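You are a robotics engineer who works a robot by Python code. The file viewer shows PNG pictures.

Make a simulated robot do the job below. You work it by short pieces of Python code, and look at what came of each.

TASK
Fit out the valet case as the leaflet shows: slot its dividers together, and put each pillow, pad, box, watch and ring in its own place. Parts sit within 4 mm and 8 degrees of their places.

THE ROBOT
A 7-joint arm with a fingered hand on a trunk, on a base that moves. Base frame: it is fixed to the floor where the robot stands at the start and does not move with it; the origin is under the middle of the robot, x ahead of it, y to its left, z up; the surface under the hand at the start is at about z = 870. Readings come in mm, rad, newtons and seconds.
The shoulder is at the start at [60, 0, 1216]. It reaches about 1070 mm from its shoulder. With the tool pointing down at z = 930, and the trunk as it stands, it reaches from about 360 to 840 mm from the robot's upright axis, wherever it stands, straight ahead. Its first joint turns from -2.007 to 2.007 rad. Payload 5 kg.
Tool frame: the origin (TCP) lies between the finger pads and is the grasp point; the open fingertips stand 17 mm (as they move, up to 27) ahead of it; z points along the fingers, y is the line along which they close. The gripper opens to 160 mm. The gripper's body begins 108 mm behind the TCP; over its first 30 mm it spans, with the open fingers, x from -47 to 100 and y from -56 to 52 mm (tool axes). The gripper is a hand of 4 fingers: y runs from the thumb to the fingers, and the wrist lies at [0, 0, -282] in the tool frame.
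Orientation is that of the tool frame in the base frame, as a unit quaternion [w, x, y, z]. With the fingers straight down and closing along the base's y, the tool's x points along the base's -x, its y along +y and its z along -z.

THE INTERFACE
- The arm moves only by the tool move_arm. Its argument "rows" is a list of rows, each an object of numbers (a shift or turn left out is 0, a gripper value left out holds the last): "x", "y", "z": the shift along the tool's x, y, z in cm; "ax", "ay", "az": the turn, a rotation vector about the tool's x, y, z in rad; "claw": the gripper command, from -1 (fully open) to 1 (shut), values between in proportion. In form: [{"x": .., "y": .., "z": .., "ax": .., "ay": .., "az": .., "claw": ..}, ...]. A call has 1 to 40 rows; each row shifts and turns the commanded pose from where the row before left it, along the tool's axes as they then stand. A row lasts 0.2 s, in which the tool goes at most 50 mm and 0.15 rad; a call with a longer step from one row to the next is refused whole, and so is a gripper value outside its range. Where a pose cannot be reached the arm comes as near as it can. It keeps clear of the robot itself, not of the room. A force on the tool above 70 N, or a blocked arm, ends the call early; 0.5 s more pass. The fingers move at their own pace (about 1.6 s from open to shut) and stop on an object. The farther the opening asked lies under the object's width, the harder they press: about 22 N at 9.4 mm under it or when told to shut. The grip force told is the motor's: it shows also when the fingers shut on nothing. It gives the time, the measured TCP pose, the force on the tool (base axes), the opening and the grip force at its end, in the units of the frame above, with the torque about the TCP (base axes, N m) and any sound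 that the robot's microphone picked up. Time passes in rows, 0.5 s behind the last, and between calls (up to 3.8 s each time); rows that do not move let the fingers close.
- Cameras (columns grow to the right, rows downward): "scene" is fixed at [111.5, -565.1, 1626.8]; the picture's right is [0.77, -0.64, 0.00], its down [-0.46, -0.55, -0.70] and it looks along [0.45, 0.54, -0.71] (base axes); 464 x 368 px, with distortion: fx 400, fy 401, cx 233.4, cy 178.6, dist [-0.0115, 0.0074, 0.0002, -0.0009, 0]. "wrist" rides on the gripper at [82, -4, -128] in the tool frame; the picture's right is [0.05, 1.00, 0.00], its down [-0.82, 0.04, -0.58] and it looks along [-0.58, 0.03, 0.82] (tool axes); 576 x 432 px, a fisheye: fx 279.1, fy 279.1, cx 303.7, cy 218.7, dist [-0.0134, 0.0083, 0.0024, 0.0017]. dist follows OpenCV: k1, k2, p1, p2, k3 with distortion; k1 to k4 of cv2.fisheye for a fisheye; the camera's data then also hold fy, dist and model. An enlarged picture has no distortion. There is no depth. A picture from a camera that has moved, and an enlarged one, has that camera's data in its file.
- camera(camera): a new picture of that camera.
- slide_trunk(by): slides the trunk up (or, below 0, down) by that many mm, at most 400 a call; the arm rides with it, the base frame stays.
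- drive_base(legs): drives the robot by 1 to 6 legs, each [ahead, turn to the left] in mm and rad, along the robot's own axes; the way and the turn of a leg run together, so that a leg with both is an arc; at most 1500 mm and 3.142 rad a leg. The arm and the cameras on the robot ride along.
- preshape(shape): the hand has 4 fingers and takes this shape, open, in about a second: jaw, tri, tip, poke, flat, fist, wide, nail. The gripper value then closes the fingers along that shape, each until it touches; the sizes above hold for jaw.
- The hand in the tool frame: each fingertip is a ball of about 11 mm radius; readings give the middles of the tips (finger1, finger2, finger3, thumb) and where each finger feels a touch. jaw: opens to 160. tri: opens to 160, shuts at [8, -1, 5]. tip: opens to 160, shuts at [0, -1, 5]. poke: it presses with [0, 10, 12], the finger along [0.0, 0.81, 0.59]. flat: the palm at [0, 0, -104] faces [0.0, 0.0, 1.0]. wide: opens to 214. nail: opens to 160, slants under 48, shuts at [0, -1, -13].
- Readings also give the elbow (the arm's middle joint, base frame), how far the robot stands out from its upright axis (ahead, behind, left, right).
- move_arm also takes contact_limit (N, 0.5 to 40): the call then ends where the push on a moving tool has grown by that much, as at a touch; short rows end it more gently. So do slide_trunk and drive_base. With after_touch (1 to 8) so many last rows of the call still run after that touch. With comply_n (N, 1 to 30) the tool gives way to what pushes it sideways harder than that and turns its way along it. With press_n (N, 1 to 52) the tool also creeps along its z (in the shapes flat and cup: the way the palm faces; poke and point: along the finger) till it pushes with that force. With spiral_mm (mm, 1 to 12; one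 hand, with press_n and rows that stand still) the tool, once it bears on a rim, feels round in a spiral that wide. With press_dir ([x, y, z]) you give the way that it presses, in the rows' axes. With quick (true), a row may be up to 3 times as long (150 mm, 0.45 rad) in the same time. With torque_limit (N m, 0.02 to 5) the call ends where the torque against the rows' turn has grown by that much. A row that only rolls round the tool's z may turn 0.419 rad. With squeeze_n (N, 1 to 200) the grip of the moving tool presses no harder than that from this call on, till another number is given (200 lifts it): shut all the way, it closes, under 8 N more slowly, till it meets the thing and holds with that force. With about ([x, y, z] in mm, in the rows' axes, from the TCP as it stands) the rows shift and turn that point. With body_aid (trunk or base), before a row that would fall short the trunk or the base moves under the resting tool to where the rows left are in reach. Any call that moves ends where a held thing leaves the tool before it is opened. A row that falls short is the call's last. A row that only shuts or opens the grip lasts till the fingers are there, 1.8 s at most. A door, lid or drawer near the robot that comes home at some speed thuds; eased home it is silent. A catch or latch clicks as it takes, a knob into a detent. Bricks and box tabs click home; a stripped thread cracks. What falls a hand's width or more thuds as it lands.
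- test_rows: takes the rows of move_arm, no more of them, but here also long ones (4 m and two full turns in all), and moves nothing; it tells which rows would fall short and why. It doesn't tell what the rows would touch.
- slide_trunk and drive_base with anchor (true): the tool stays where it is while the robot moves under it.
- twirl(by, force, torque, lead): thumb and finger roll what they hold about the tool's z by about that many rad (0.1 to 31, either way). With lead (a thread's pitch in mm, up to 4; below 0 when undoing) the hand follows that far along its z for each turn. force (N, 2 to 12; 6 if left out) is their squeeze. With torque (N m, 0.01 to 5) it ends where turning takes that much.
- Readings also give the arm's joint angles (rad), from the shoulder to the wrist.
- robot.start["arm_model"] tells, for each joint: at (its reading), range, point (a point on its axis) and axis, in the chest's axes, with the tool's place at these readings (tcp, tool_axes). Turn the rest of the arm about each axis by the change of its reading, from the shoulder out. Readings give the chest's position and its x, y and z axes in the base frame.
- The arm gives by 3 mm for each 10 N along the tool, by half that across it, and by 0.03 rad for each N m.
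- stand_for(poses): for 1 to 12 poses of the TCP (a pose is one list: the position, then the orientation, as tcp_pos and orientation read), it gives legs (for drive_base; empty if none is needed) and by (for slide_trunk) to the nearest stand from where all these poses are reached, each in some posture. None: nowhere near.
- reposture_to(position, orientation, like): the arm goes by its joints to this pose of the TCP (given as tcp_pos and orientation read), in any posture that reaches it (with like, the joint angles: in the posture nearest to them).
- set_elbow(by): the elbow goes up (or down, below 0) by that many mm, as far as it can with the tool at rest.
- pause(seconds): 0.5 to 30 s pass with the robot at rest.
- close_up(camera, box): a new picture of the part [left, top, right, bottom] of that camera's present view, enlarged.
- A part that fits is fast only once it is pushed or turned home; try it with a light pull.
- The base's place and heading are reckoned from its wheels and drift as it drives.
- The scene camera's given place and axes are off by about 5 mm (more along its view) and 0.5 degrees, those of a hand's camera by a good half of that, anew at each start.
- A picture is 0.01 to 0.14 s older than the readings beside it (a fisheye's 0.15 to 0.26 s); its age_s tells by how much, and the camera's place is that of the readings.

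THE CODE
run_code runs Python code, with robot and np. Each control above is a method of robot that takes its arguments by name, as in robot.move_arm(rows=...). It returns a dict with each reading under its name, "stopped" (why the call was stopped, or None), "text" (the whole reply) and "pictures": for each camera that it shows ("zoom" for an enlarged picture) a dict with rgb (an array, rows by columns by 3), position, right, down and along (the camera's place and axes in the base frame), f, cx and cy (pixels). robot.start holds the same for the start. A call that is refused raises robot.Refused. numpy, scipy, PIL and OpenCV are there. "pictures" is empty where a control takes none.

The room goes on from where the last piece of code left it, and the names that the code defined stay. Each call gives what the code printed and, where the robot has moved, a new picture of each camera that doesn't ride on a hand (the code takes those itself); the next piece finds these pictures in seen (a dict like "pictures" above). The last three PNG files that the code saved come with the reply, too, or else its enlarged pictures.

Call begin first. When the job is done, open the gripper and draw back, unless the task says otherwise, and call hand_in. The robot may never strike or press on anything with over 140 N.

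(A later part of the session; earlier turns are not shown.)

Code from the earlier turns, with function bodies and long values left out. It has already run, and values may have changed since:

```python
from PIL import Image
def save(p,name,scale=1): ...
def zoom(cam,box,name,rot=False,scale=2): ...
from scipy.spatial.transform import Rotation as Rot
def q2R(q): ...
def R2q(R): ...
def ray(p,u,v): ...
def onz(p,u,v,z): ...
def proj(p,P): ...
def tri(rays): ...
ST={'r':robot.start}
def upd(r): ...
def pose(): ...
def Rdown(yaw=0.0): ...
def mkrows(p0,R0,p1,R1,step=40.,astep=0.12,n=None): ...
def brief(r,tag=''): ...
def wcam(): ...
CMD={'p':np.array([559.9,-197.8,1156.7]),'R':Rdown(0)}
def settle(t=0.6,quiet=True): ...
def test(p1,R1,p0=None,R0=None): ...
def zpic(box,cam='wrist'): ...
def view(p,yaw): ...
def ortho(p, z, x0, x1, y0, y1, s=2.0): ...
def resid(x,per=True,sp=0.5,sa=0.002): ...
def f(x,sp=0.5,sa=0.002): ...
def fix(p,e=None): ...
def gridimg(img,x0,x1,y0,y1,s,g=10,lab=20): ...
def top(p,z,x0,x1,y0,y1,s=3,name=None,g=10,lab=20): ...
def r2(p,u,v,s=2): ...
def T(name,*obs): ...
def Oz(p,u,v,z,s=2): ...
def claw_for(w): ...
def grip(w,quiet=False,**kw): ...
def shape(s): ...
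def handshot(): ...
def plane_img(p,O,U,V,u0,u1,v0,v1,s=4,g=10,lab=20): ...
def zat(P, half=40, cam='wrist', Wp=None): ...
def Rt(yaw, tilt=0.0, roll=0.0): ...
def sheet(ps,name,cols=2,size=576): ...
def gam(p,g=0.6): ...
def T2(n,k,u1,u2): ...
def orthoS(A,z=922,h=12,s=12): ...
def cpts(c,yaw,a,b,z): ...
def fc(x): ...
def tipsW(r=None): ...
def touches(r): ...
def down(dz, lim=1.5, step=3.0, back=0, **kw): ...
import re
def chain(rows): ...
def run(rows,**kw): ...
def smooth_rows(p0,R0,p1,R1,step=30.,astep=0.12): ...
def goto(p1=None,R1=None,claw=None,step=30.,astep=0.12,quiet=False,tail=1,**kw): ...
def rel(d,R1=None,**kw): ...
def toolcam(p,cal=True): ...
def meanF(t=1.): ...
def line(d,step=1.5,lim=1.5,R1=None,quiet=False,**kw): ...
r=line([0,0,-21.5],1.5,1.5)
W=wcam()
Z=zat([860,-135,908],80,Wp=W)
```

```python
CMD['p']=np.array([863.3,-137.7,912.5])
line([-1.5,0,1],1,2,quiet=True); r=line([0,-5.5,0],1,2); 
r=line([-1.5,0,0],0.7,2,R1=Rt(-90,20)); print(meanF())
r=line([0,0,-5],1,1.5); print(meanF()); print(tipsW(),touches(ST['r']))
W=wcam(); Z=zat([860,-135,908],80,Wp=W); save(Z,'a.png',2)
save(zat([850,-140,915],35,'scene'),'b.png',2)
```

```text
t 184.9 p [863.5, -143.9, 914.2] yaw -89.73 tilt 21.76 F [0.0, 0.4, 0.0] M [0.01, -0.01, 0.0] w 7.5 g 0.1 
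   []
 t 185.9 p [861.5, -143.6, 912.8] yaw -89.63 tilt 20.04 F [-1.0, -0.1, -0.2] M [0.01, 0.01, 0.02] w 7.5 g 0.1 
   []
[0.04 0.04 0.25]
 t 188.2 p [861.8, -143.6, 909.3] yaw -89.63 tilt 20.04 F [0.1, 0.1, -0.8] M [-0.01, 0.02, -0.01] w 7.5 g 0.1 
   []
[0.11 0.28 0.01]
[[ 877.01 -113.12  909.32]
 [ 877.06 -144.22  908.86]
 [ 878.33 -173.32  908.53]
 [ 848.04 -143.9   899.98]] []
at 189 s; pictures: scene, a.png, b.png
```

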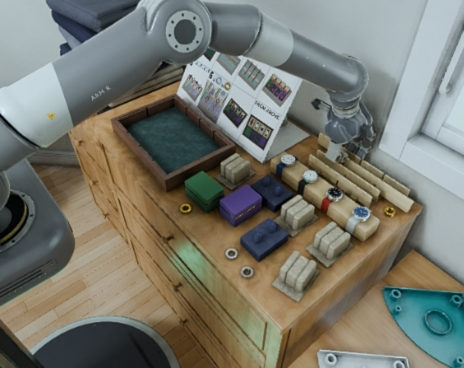

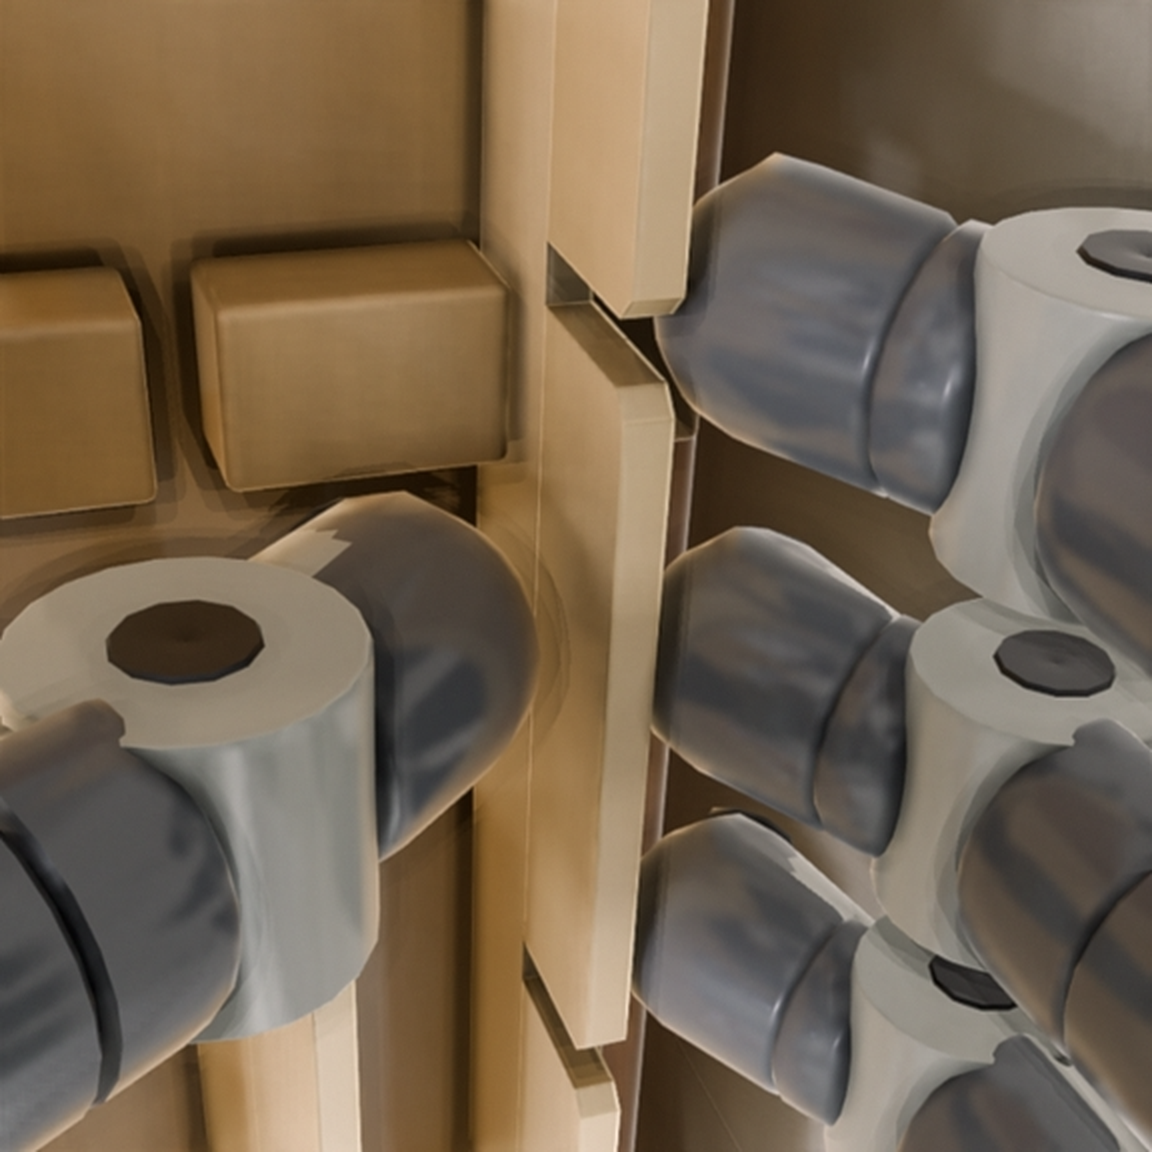

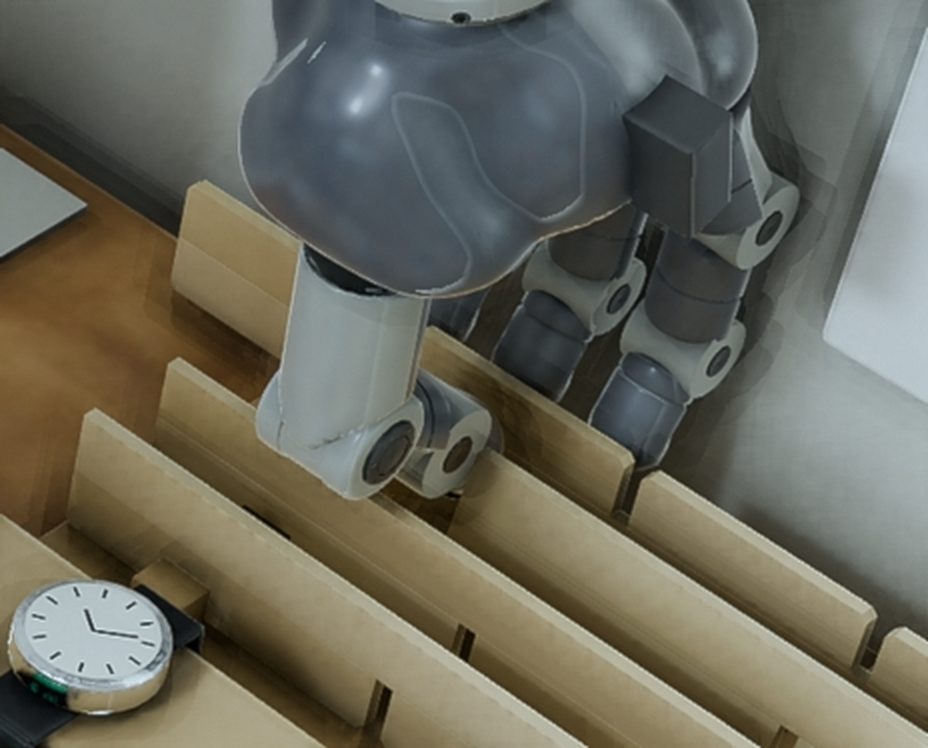

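```python
r=line([0,0,-2],0.7,1.5)
r=line([-8,0,0],0.7,3); print(meanF()); print(tipsW(),touches(ST['r']),ST['r']['tcp_pos'])
W=wcam(); Z=zat([860,-135,908],80,Wp=W); save(Z,'a.png',2)
save(zat([850,-140,915],35,'scene'),'b.png',2)
```

```text
t 190.3 p [861.0, -143.5, 907.1] yaw -89.63 tilt 20.04 F [0.6, -0.8, 0.6] M [-0.01, -0.03, 0.06] w 7.5 g 0.0 
   []
 t 193.2 p [855.2, -142.7, 907.1] yaw -89.89 tilt 19.87 F [1.7, -0.3, 0.9] M [-0.02, 0.02, 0.02] w 7.5 g 0.0 
   ['touch: [-, -, -, [-0.1, -50.1, -23.7]]']
[0.96 0.26 0.72]
[[ 870.64 -112.29  906.89]
 [ 870.55 -143.39  906.41]
 [ 871.7  -172.49  906.06]
 [ 840.67 -143.35  895.83]] ['touch: [-, -, -, [0.7, -51.6, -23.7]]'] [855.1, -142.7, 907.1]
at 194 s; pictures: scene, a.png, b.png
```

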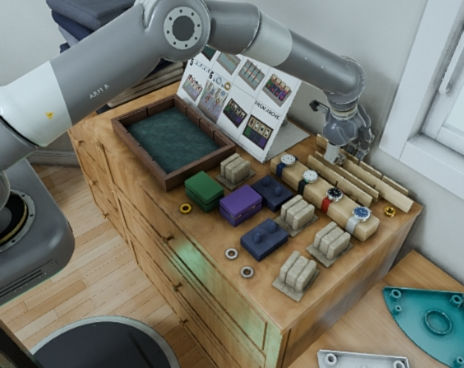

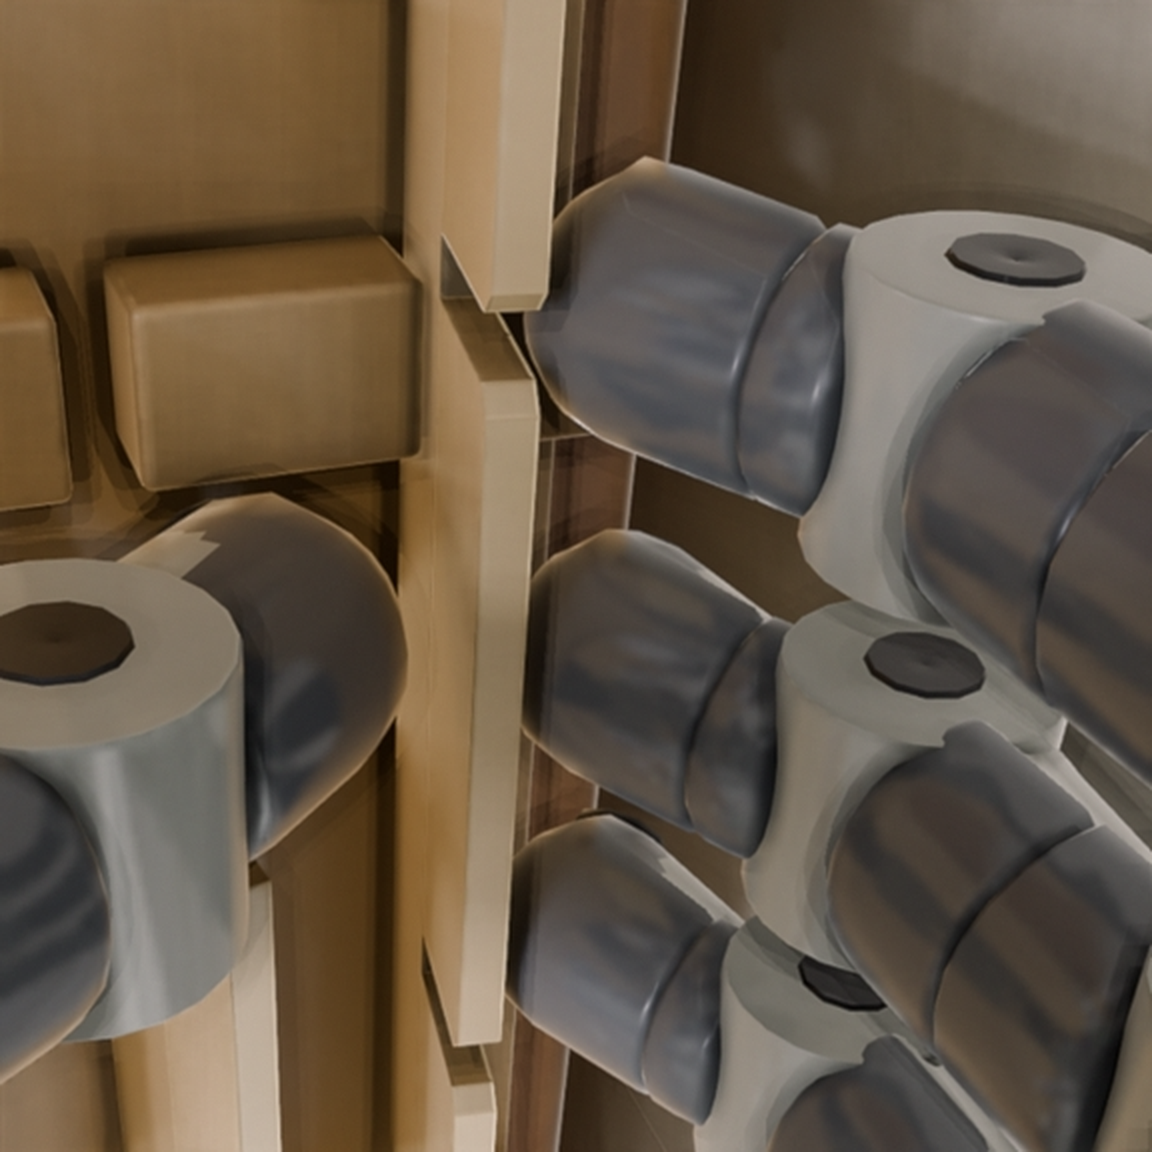

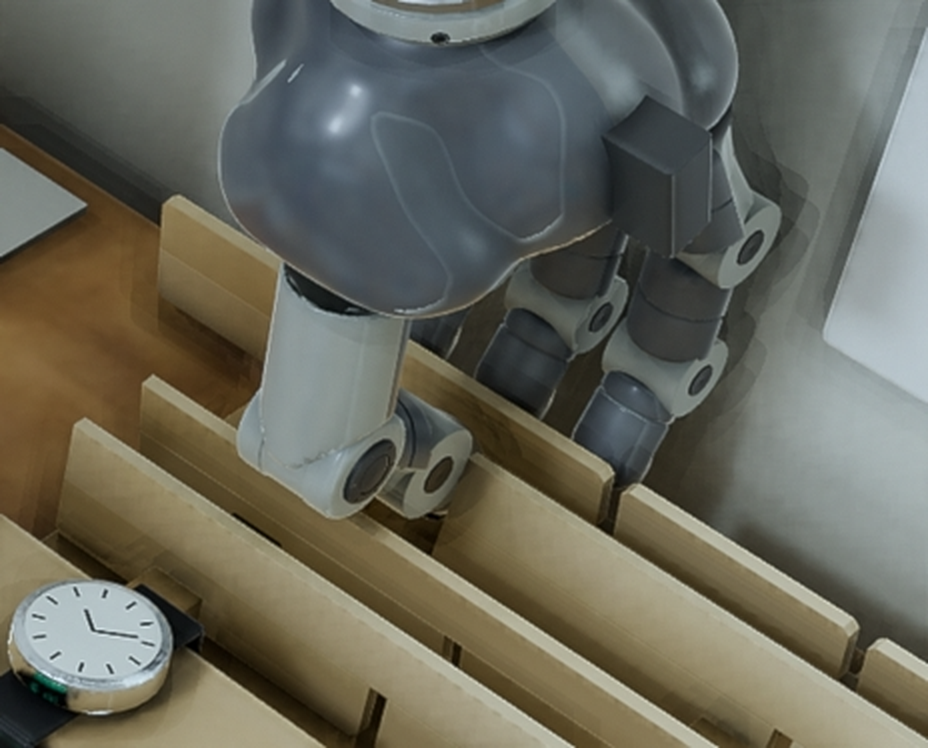

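```python
CMD['p']=np.array([854.5,-143,907])
r=line([-3,0,0],0.7,4,R1=Rt(-90,14))
r=line([-8,0,0],0.7,4,R1=Rt(-90,6)); print(meanF()); print(tipsW(),touches(ST['r']),ST['r']['tcp_pos'])
W=wcam(); save(W,'w.png',2); Z=zat([845,-135,908],80,Wp=W); save(Z,'a.png',2)
save(zat([820,-190,905],62,'scene'),'b.png',2)
```

```text
t 195.7 p [850.7, -143.5, 906.0] yaw -89.66 tilt 14.05 F [0.8, 0.4, -0.2] M [-0.03, -0.01, 0.0] w 8.0 g 0.0 
   ['touch: [-, -, [-30.8, 4.3, 5.7], -]']
 t 198.6 p [841.7, -141.9, 907.6] yaw -89.66 tilt 6.33 F [0.4, -0.3, 0.0] M [-0.02, 0.0, 0.01] w 8.0 g 0.1 
   ['touch: [-, -, [-30.9, 4.3, 7.2], -]']
[0.22 0.23 0.01]
[[ 856.54 -111.64  903.46]
 [ 856.47 -142.75  903.11]
 [ 855.97 -172.15  902.82]
 [ 825.8  -142.32  901.12]] [] [841.6, -142.1, 907.4]
at 200 s; pictures: scene, w.png, a.png, b.png
```

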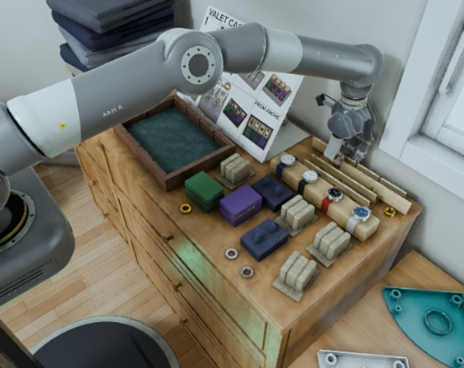

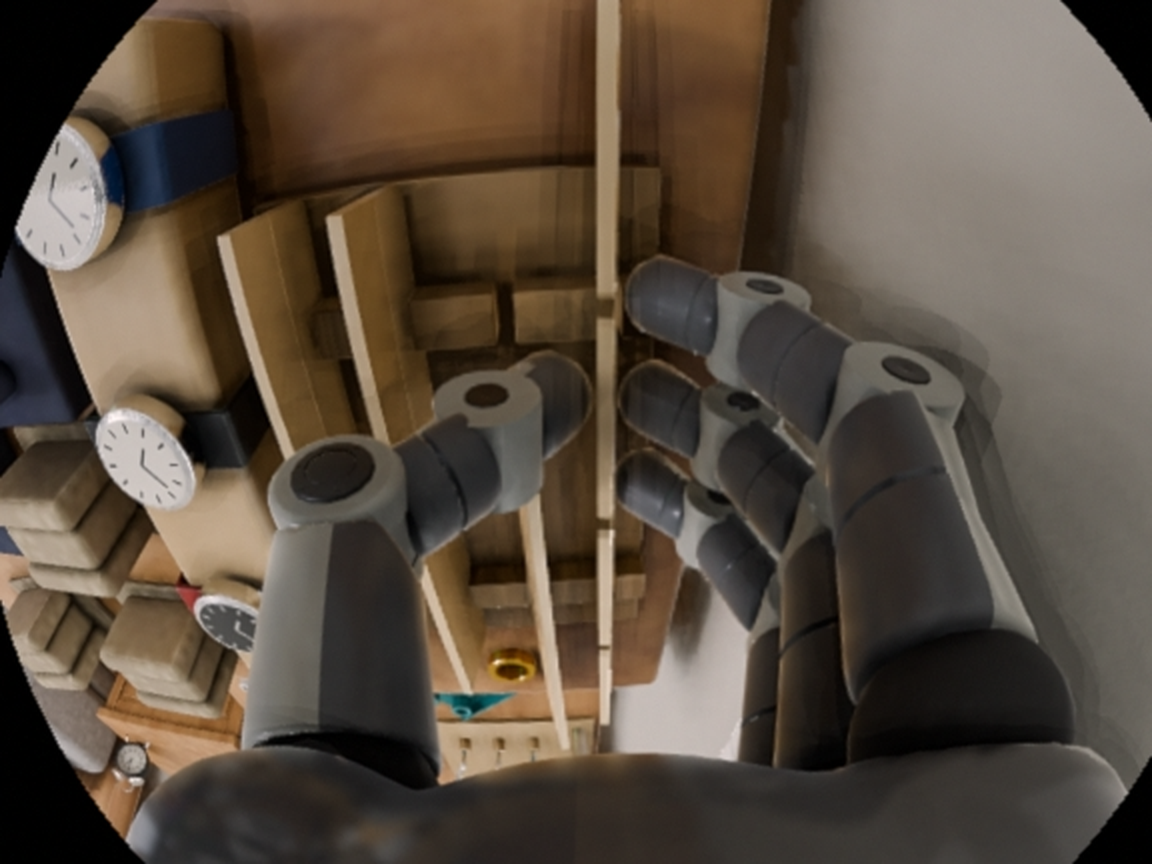

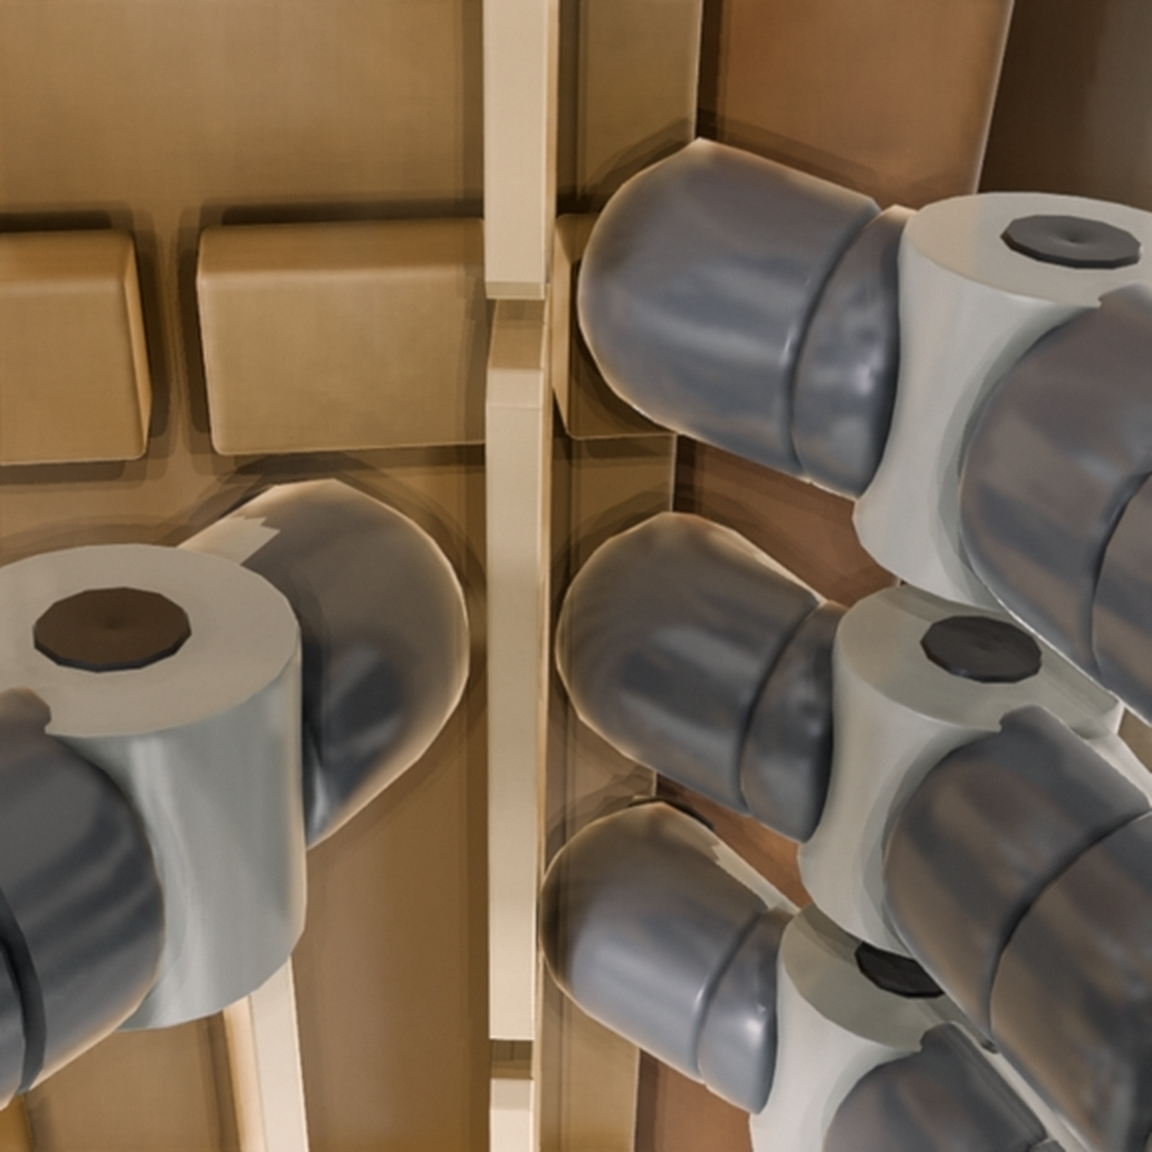

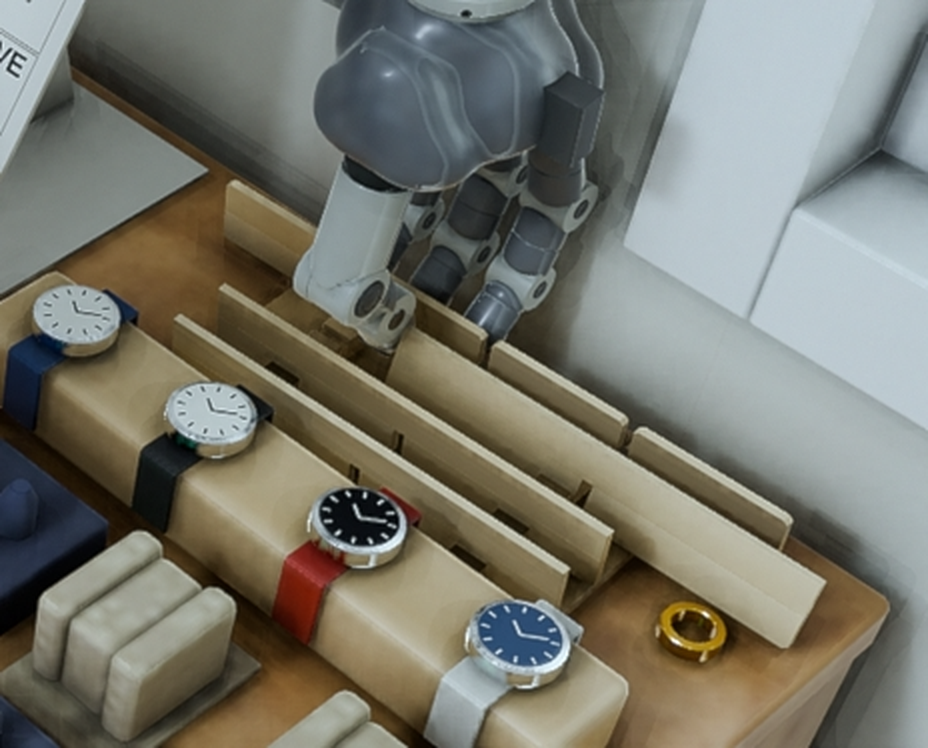

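```python
r=line([0.3,0,0],0.7,4,R1=Rt(-87.7,6))
r=run([dict(claw=1.),dict(x=0.),dict(x=0.)],squeeze_n=14); brief(r); print(r['fingertips'],touches(r)); print(meanF())
r=line([0,0,22],1.5,4); print(meanF(),touches(ST['r']))
W=wcam(); save(W,'w.png',2)
save(zat([820,-190,905],62,'scene'),'b.png',2)
```

```text
t 200.7 p [843.2, -142.5, 906.8] yaw -87.55 tilt 6.00 F [-0.4, 0.5, -0.3] M [-0.02, 0.0, -0.04] w 8.1 g 0.1 
   []
 t 202.0 p [843.3, -142.9, 907.2] yaw -87.38 tilt 6.08 F [0.8, -0.3, -0.1] M [-0.05, -0.04, 0.04] w 1.7 g 14.3 
[[30.0, 9.6, 6.1], [0.5, 10.9, 6.2], [-30.3, 10.9, 6.0], [-0.5, -12.1, 3.2]] ['touch: [[31.9, 2.0, 5.8], [0.0, 2.2, 5.8], [-30.3, 2.1, 6.1], [0.6, -1.7, 4.5]]']
[0.91 0.24 0.38]
 t 206.4 p [843.0, -142.5, 929.3] yaw -87.40 tilt 6.00 F [0.3, -0.3, -0.4] M [0.03, -0.01, 0.01] w 1.4 g 14.2 
   ['touch: [[30.8, 1.7, 4.8], [-0.8, 1.2, 5.0], [-30.8, 2.5, 5.0], [-0.3, -2.1, 3.3]]']
[-0.26  0.31 -0.13] ['touch: [[30.6, 1.9, 5.2], [0.8, 2.3, 5.3], [-30.5, 1.6, 5.6], [-0.6, -2.3, 4.2]]']
at 207 s; pictures: scene, w.png, b.png
```

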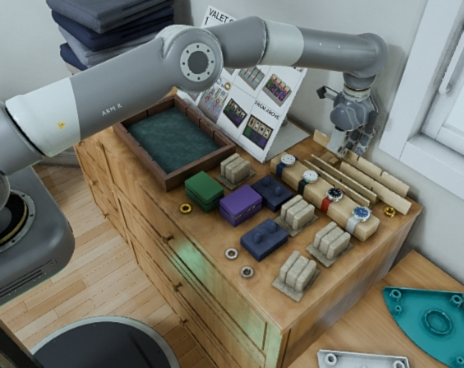

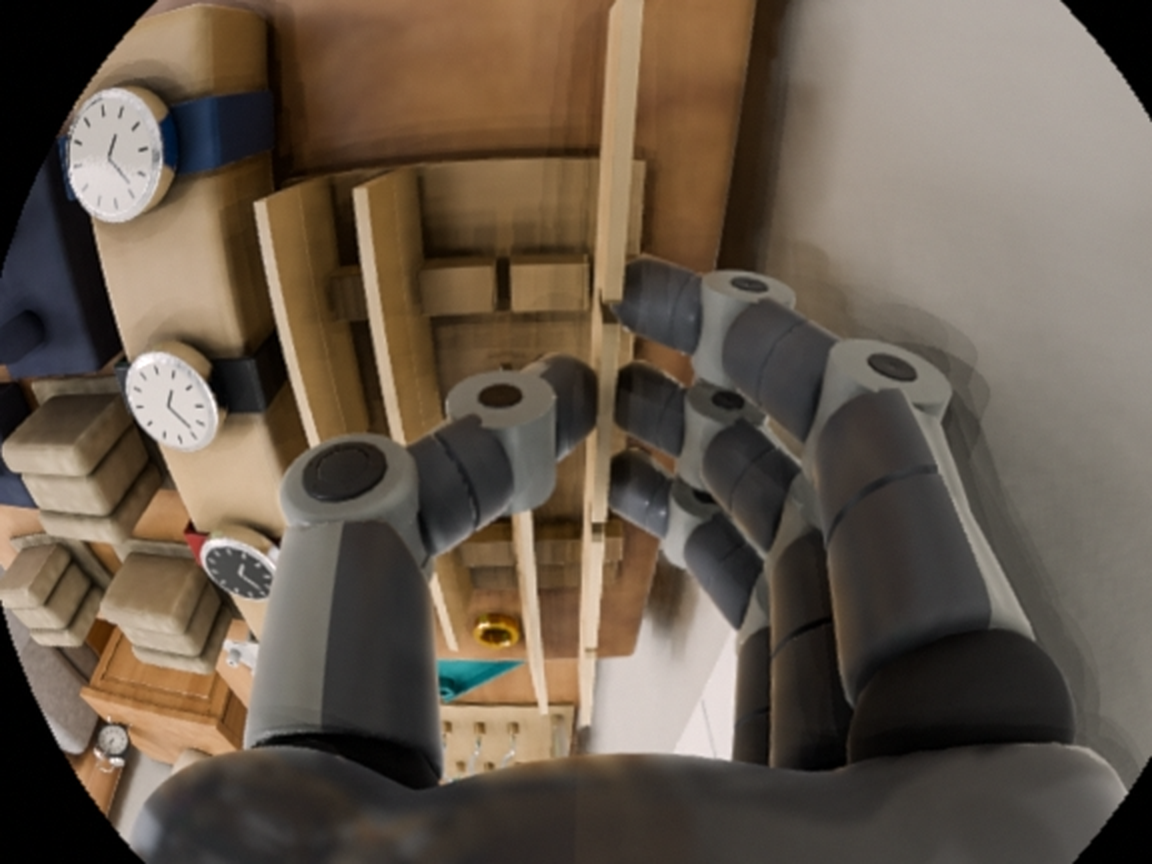

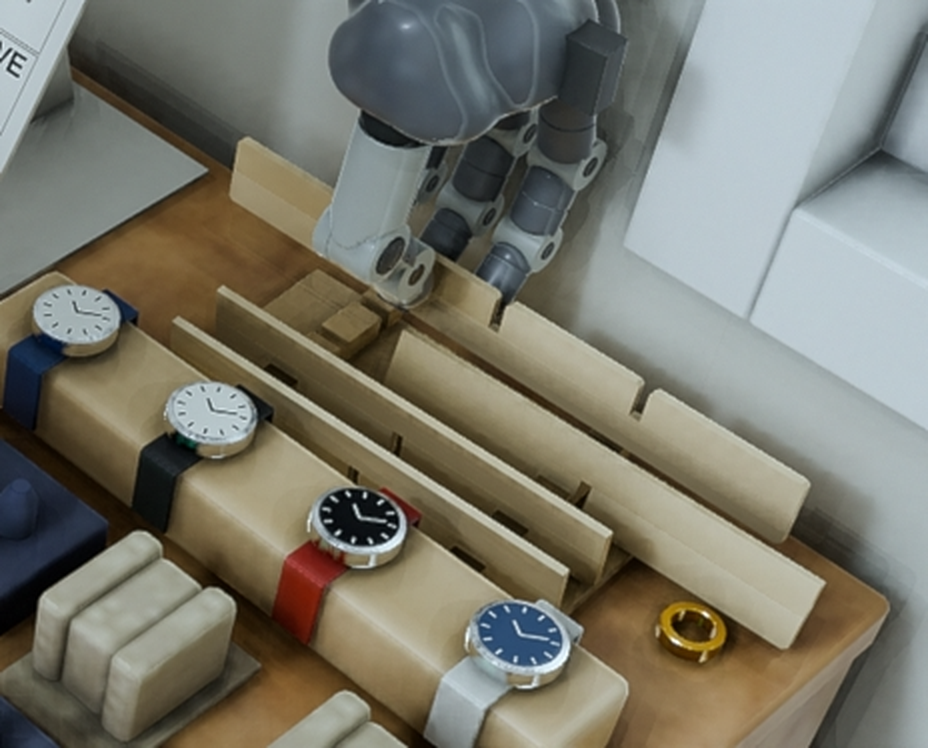

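```python
goto([838,-143,985],step=15,quiet=True,contact_limit=5); goto([560,-143,1000],Rt(-92.25,4.5),quiet=True)
goto([538.1,263,1000],quiet=True); goto([538.1,263,968],step=10); r=settle(1.2,False); print(touches(r))
W=wcam(); save(W,'w.png',2)
ZL=zat([542,366,925],22,Wp=W); ZRr=zat([531,80,925],18,Wp=W)
SL=zat([542,360,935],22,'scene'); SR=zat([531,85,935],22,'scene')
sheet([gam(ZL,.7),gam(ZRr,.7)],'a.png',2,700)
Image.fromarray(np.hstack([gam(SL,.7),gam(SR,.7)])).resize((1392,561),Image.LANCZOS).save('b.png'); print(SL['rgb'].shape)
```

```text
t 219.3 p [536.8, 263.8, 967.1] yaw -92.26 tilt 4.41 F [1.1, 0.1, -0.4] M [0.02, 0.0, 0.03] w 1.9 g 13.8 
 t 220.5 p [537.0, 263.8, 967.5] yaw -92.26 tilt 4.55 F [-0.2, 0.6, -0.2] M [0.04, 0.02, -0.01] w 1.2 g 13.5 
['touch: [[31.1, 1.7, 4.9], [-0.3, 1.7, 5.3], [-30.6, 0.8, 4.4], [0.2, -1.8, 3.6]]']
(374, 464, 3)
at 220 s; pictures: scene, w.png, a.png, b.png
```

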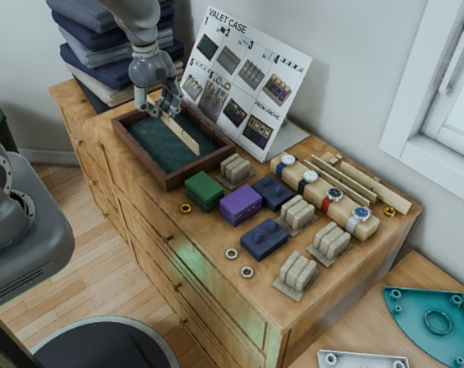

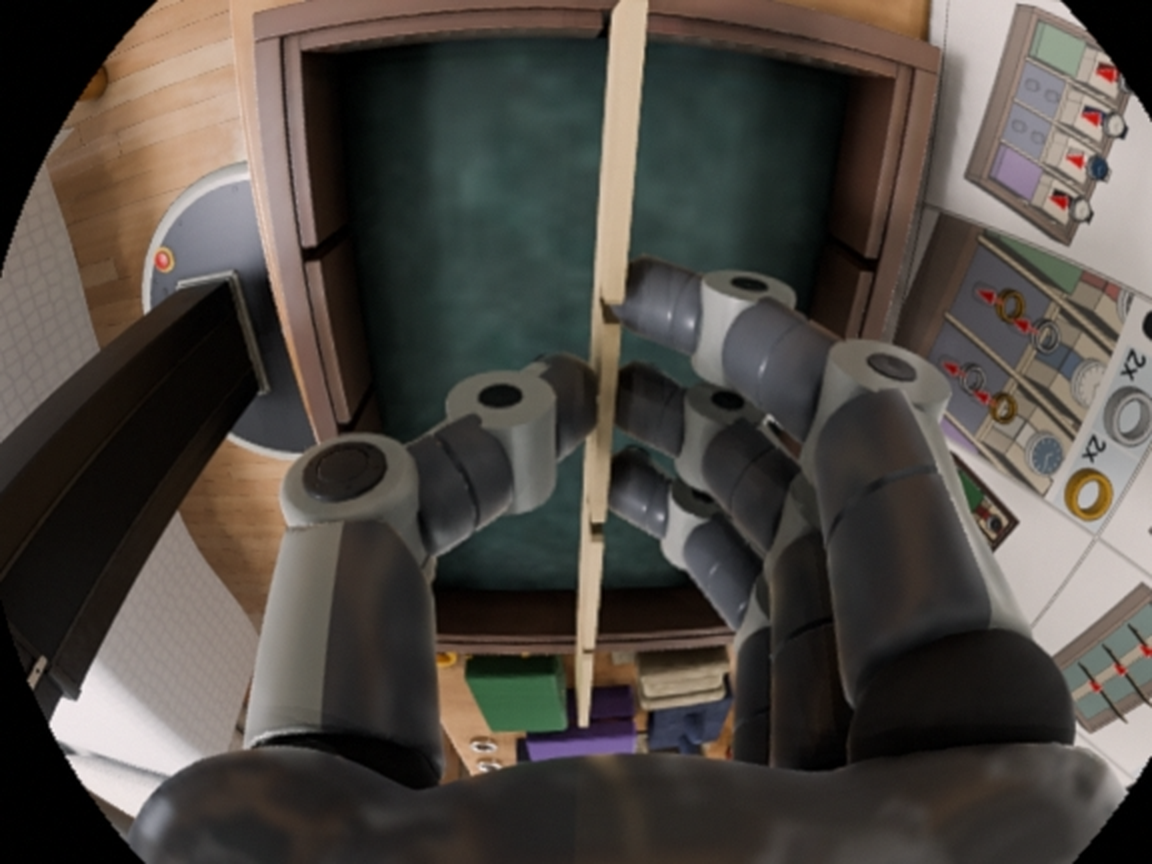

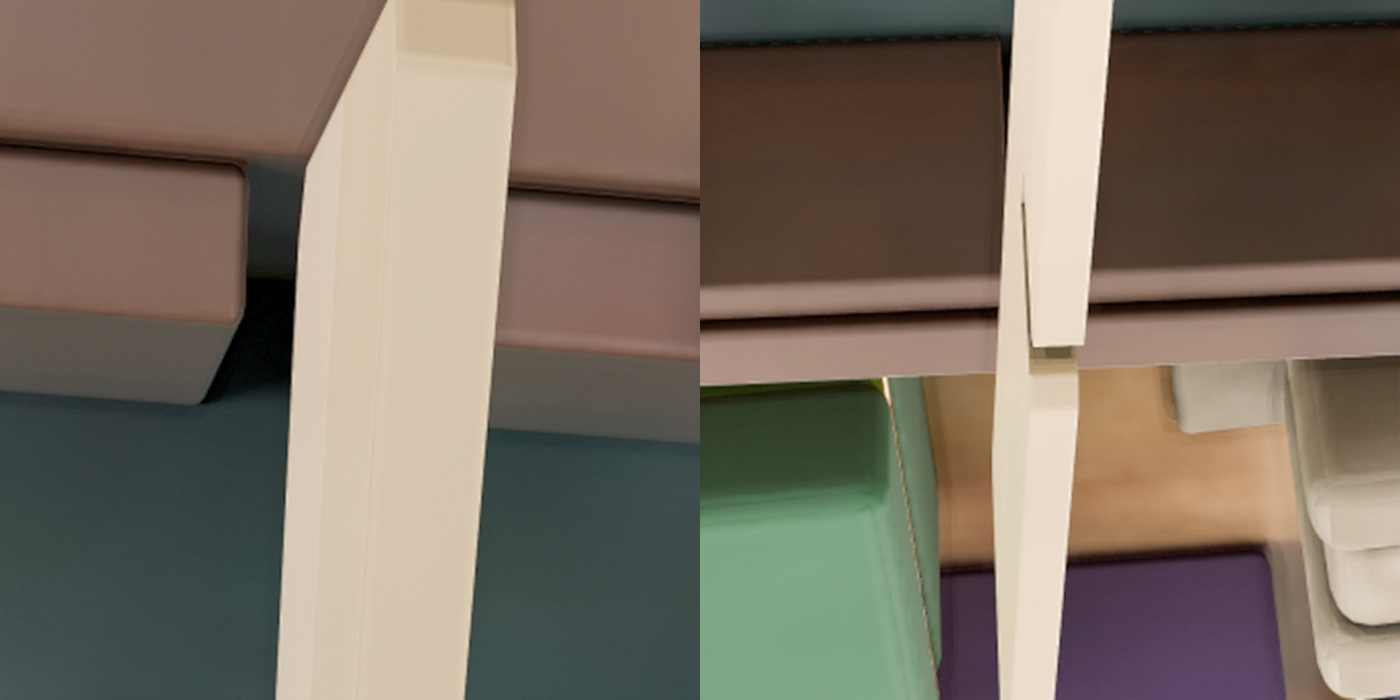

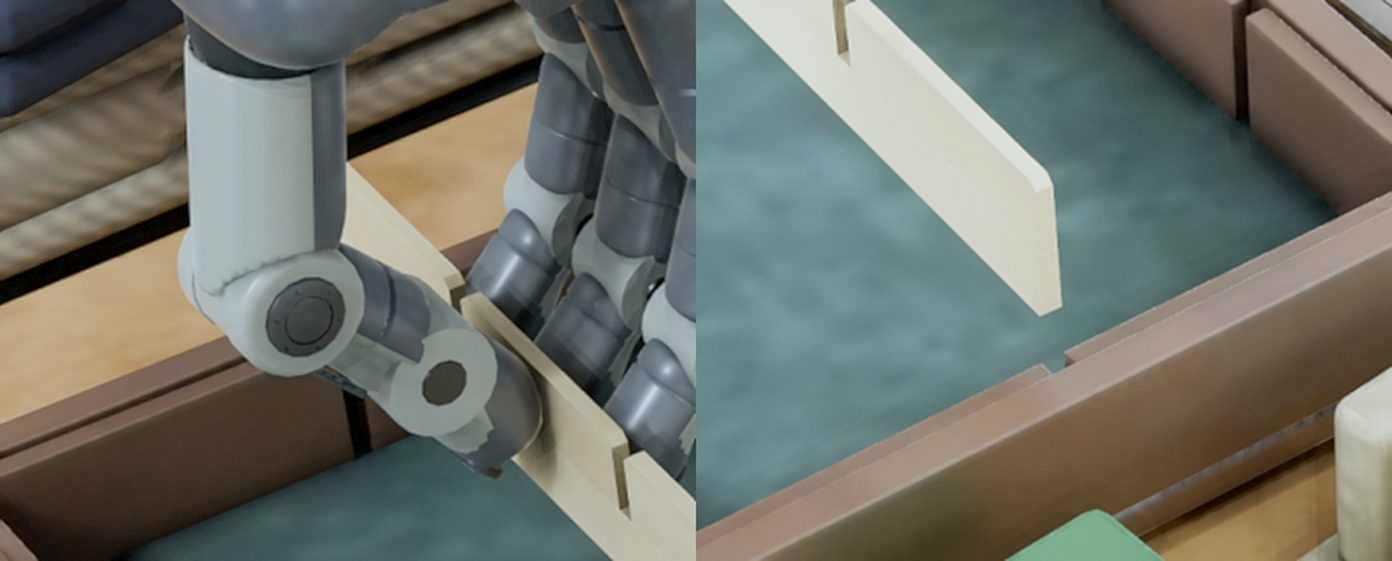

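```python
ZR2=zat([531,78,950],22,Wp=W); ZM=zat([537,255,965],60,Wp=W)
ZN=zat([441,227,918],22,Wp=W); ZF=zat([632,291,918],22,Wp=W); ZN3=zat([444,298,918],22,Wp=W)
sheet([gam(ZR2,.8),gam(ZM,.8),gam(ZN3,.7),gam(ZF,.7)],'a.png',2,576)
k=700/576
for n,p,uv,z in (('top L',ZL,(395,62),971),('top R',ZL,(515,72),971),('bot',ZL,(298,250),933),('bot chamf',ZL,(306,165),936),('groove near in',ZL,(242,320),918),('groove near out',ZL,(246,165),918),('bot -y',ZRr,(293,440),933),('notch3 L',ZRr,(330,345),971),('notch3 R',ZRr,(385,345),971),('groove R floor near',ZRr,(302,40),885.5)):
    print(n,Oz(p,*uv,z,k))
```

```text
top L [540.29 363.26 971.  ]
top R [544.38 363.12 971.  ]
bot [540.34 363.36 933.  ]
bot chamf [540.39 365.74 936.  ]
groove near in [538.85 362.62 918.  ]
groove near out [539.02 368.28 918.  ]
bot -y [525.7   73.73 933.  ]
notch3 L [529.22 150.97 971.  ]
notch3 R [533.68 150.46 971.  ]
groove R floor near [528.5   81.87 885.5 ]
at 220 s; pictures: a.png
```

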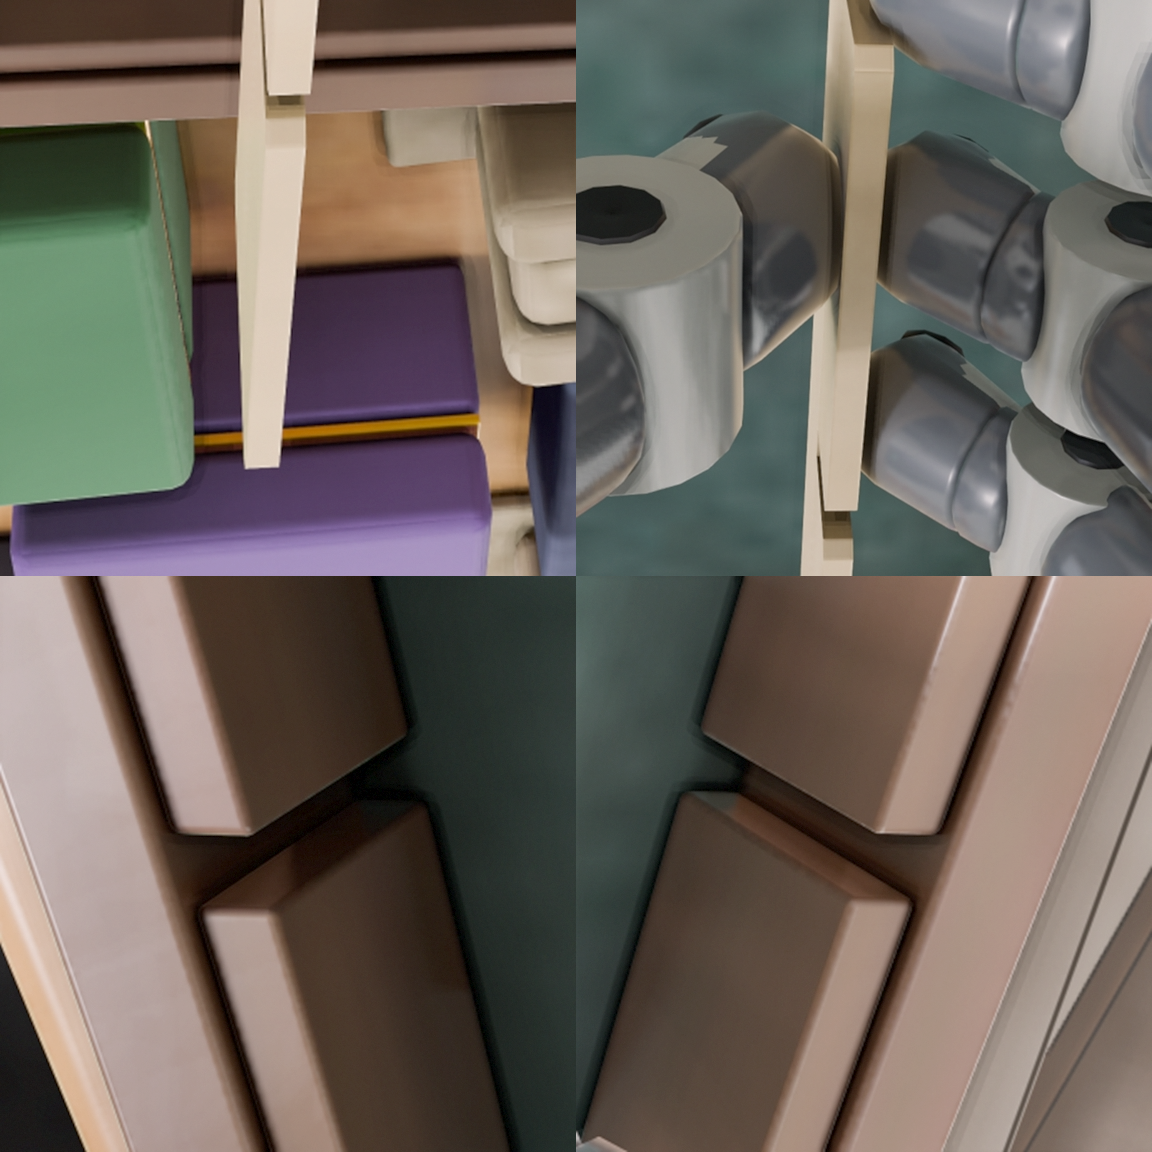

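```python
print('end top',Oz(ZR2,245,467,971,1),Oz(ZR2,279,467,971,1))
print('notch3',Oz(ZR2,268,95,971,1),Oz(ZR2,310,94,971,1))
print('notch2',Oz(ZM,824-576,511,971,1),Oz(ZM,858-576,511,971,1))
print('notch1',Oz(ZM,855-576,70,971,1),Oz(ZM,892-576,71,971,1))
print('N3',Oz(ZN3,250,258,918,1),Oz(ZN3,274,335,918,1),Oz(ZN3,408,158,885.5,1),'F',Oz(ZF,304,256,918,1),Oz(ZF,274,322,918,1),Oz(ZF,127,156,885.5,1))
def onx(p,u,v,s,P0,n):
    o,d=r2(p,u,v,s); n=np.array(n,float); return o+d*((np.array(P0)-o)@n)/(d@n)
nrm=[np.cos(np.radians(2.9)),-np.sin(np.radians(2.9)),0]; P0=[540.3,363,0]
for n,p,uv in (('end top',SR,(1031-696,188)),('end bot',SR,(1041-696,316)),('notch3 bottom',SR,(838-696,55)),('notch2 top',SL,(611,451)),('notch2 bot',SL,(617,510)),('notch1 top',SL,(449,281))):
    print(n,onx(p,*uv,1.5,P0,nrm))
print('groove R near',Oz(SR,1040-696,366,918,1.5))
```

```text
end top [525.65  74.52 971.  ] [529.69  73.86 971.  ]
notch3 [529.43 150.77 971.  ] [533.57 150.48 971.  ]
notch2 [532.88 222.18 971.  ] [537.36 221.88 971.  ]
notch1 [536.4  285.06 971.  ] [540.24 284.85 971.  ]
N3 [443.47 299.62 918.  ] [443.38 293.98 918.  ] [443.98 299.8  885.5 ] F [634.93 292.31 918.  ] [634.08 286.86 918.  ] [634.23 292.45 885.5 ]
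end top [525.97  80.11 966.49]
end bot [525.99  80.5  932.22]
notch3 bottom [529.77 155.05 950.59]
notch2 top [533.37 226.28 966.24]
notch2 bot [533.44 227.55 949.75]
notch1 top [536.9  295.81 970.51]
groove R near [525.44  81.63 918.  ]
at 220 s; pictures: none, as the robot has not moved
```

```python
def yawed(d): return Rot.from_euler('z',d,degrees=True).as_matrix()@CMD['R']
rel([0.7,1.6,-11],yawed(0.8),step=3,contact_limit=2); r=settle(1,False)
def look_long():
    global W,ZL,ZRr,SL,SR
    W=wcam(); ZL=zat([542,366,920],20,Wp=W); ZRr=zat([531,84,915],14,Wp=W)
    SL=zat([542,360,925],14,'scene'); SR=zat([531,82,925],14,'scene')
    sheet([gam(ZL,.7),gam(ZRr,.5)],'a.png',2,700)
    Image.fromarray(np.hstack([gam(SL,.7),gam(SR,.7)])).resize((1392,561),Image.LANCZOS).save('b.png')
look_long()
```

```text
t 222.0 p [537.5, 264.5, 955.9] yaw -91.21 tilt 4.55 F [0.6, -0.2, -0.8] M [0.05, 0.0, -0.01] w 1.2 g 13.8 
 t 223.0 p [537.5, 264.5, 956.0] yaw -91.21 tilt 4.55 F [0.7, -0.1, -0.5] M [0.01, 0.02, -0.01] w 1.2 g 14.0
at 223 s; pictures: scene, a.png, b.png
```

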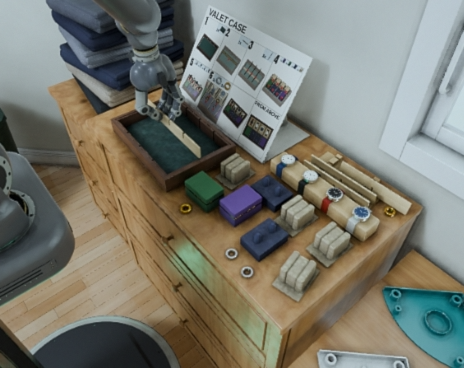

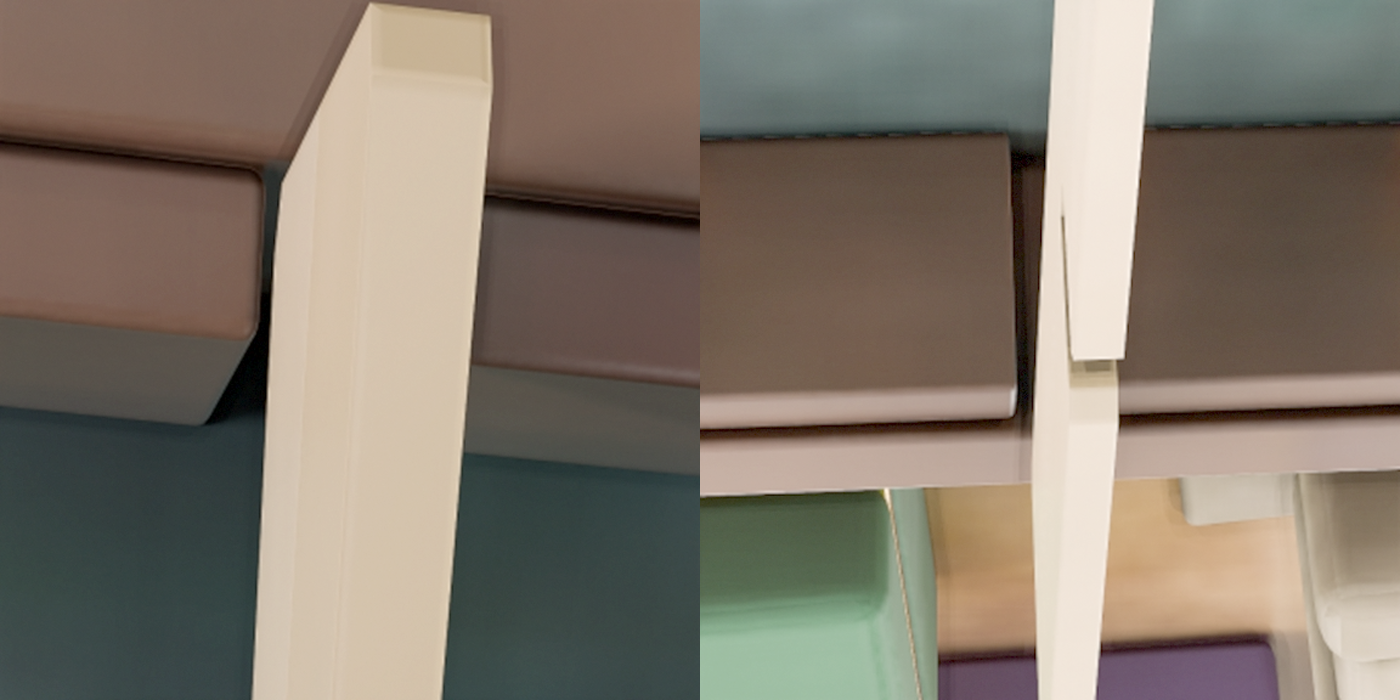

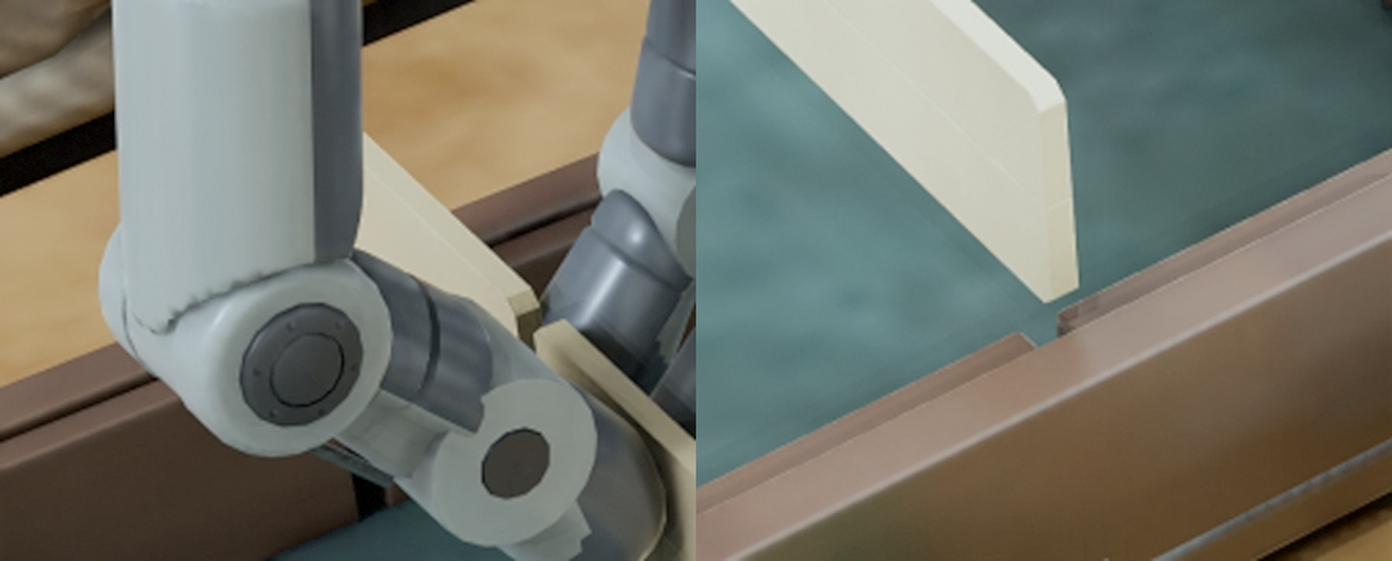

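```python
rel([-0.4,0,-3],yawed(-0.22),step=1,contact_limit=1.5); print(meanF()); look_long()
```

```text
t 224.4 p [536.9, 263.5, 954.0] yaw -91.21 tilt 4.55 F [-0.6, 0.3, -0.4] M [0.0, 0.04, -0.04] w 1.3 g 14.2 
[-0.11  0.11 -0.12]
at 225 s; pictures: scene, a.png, b.png
```

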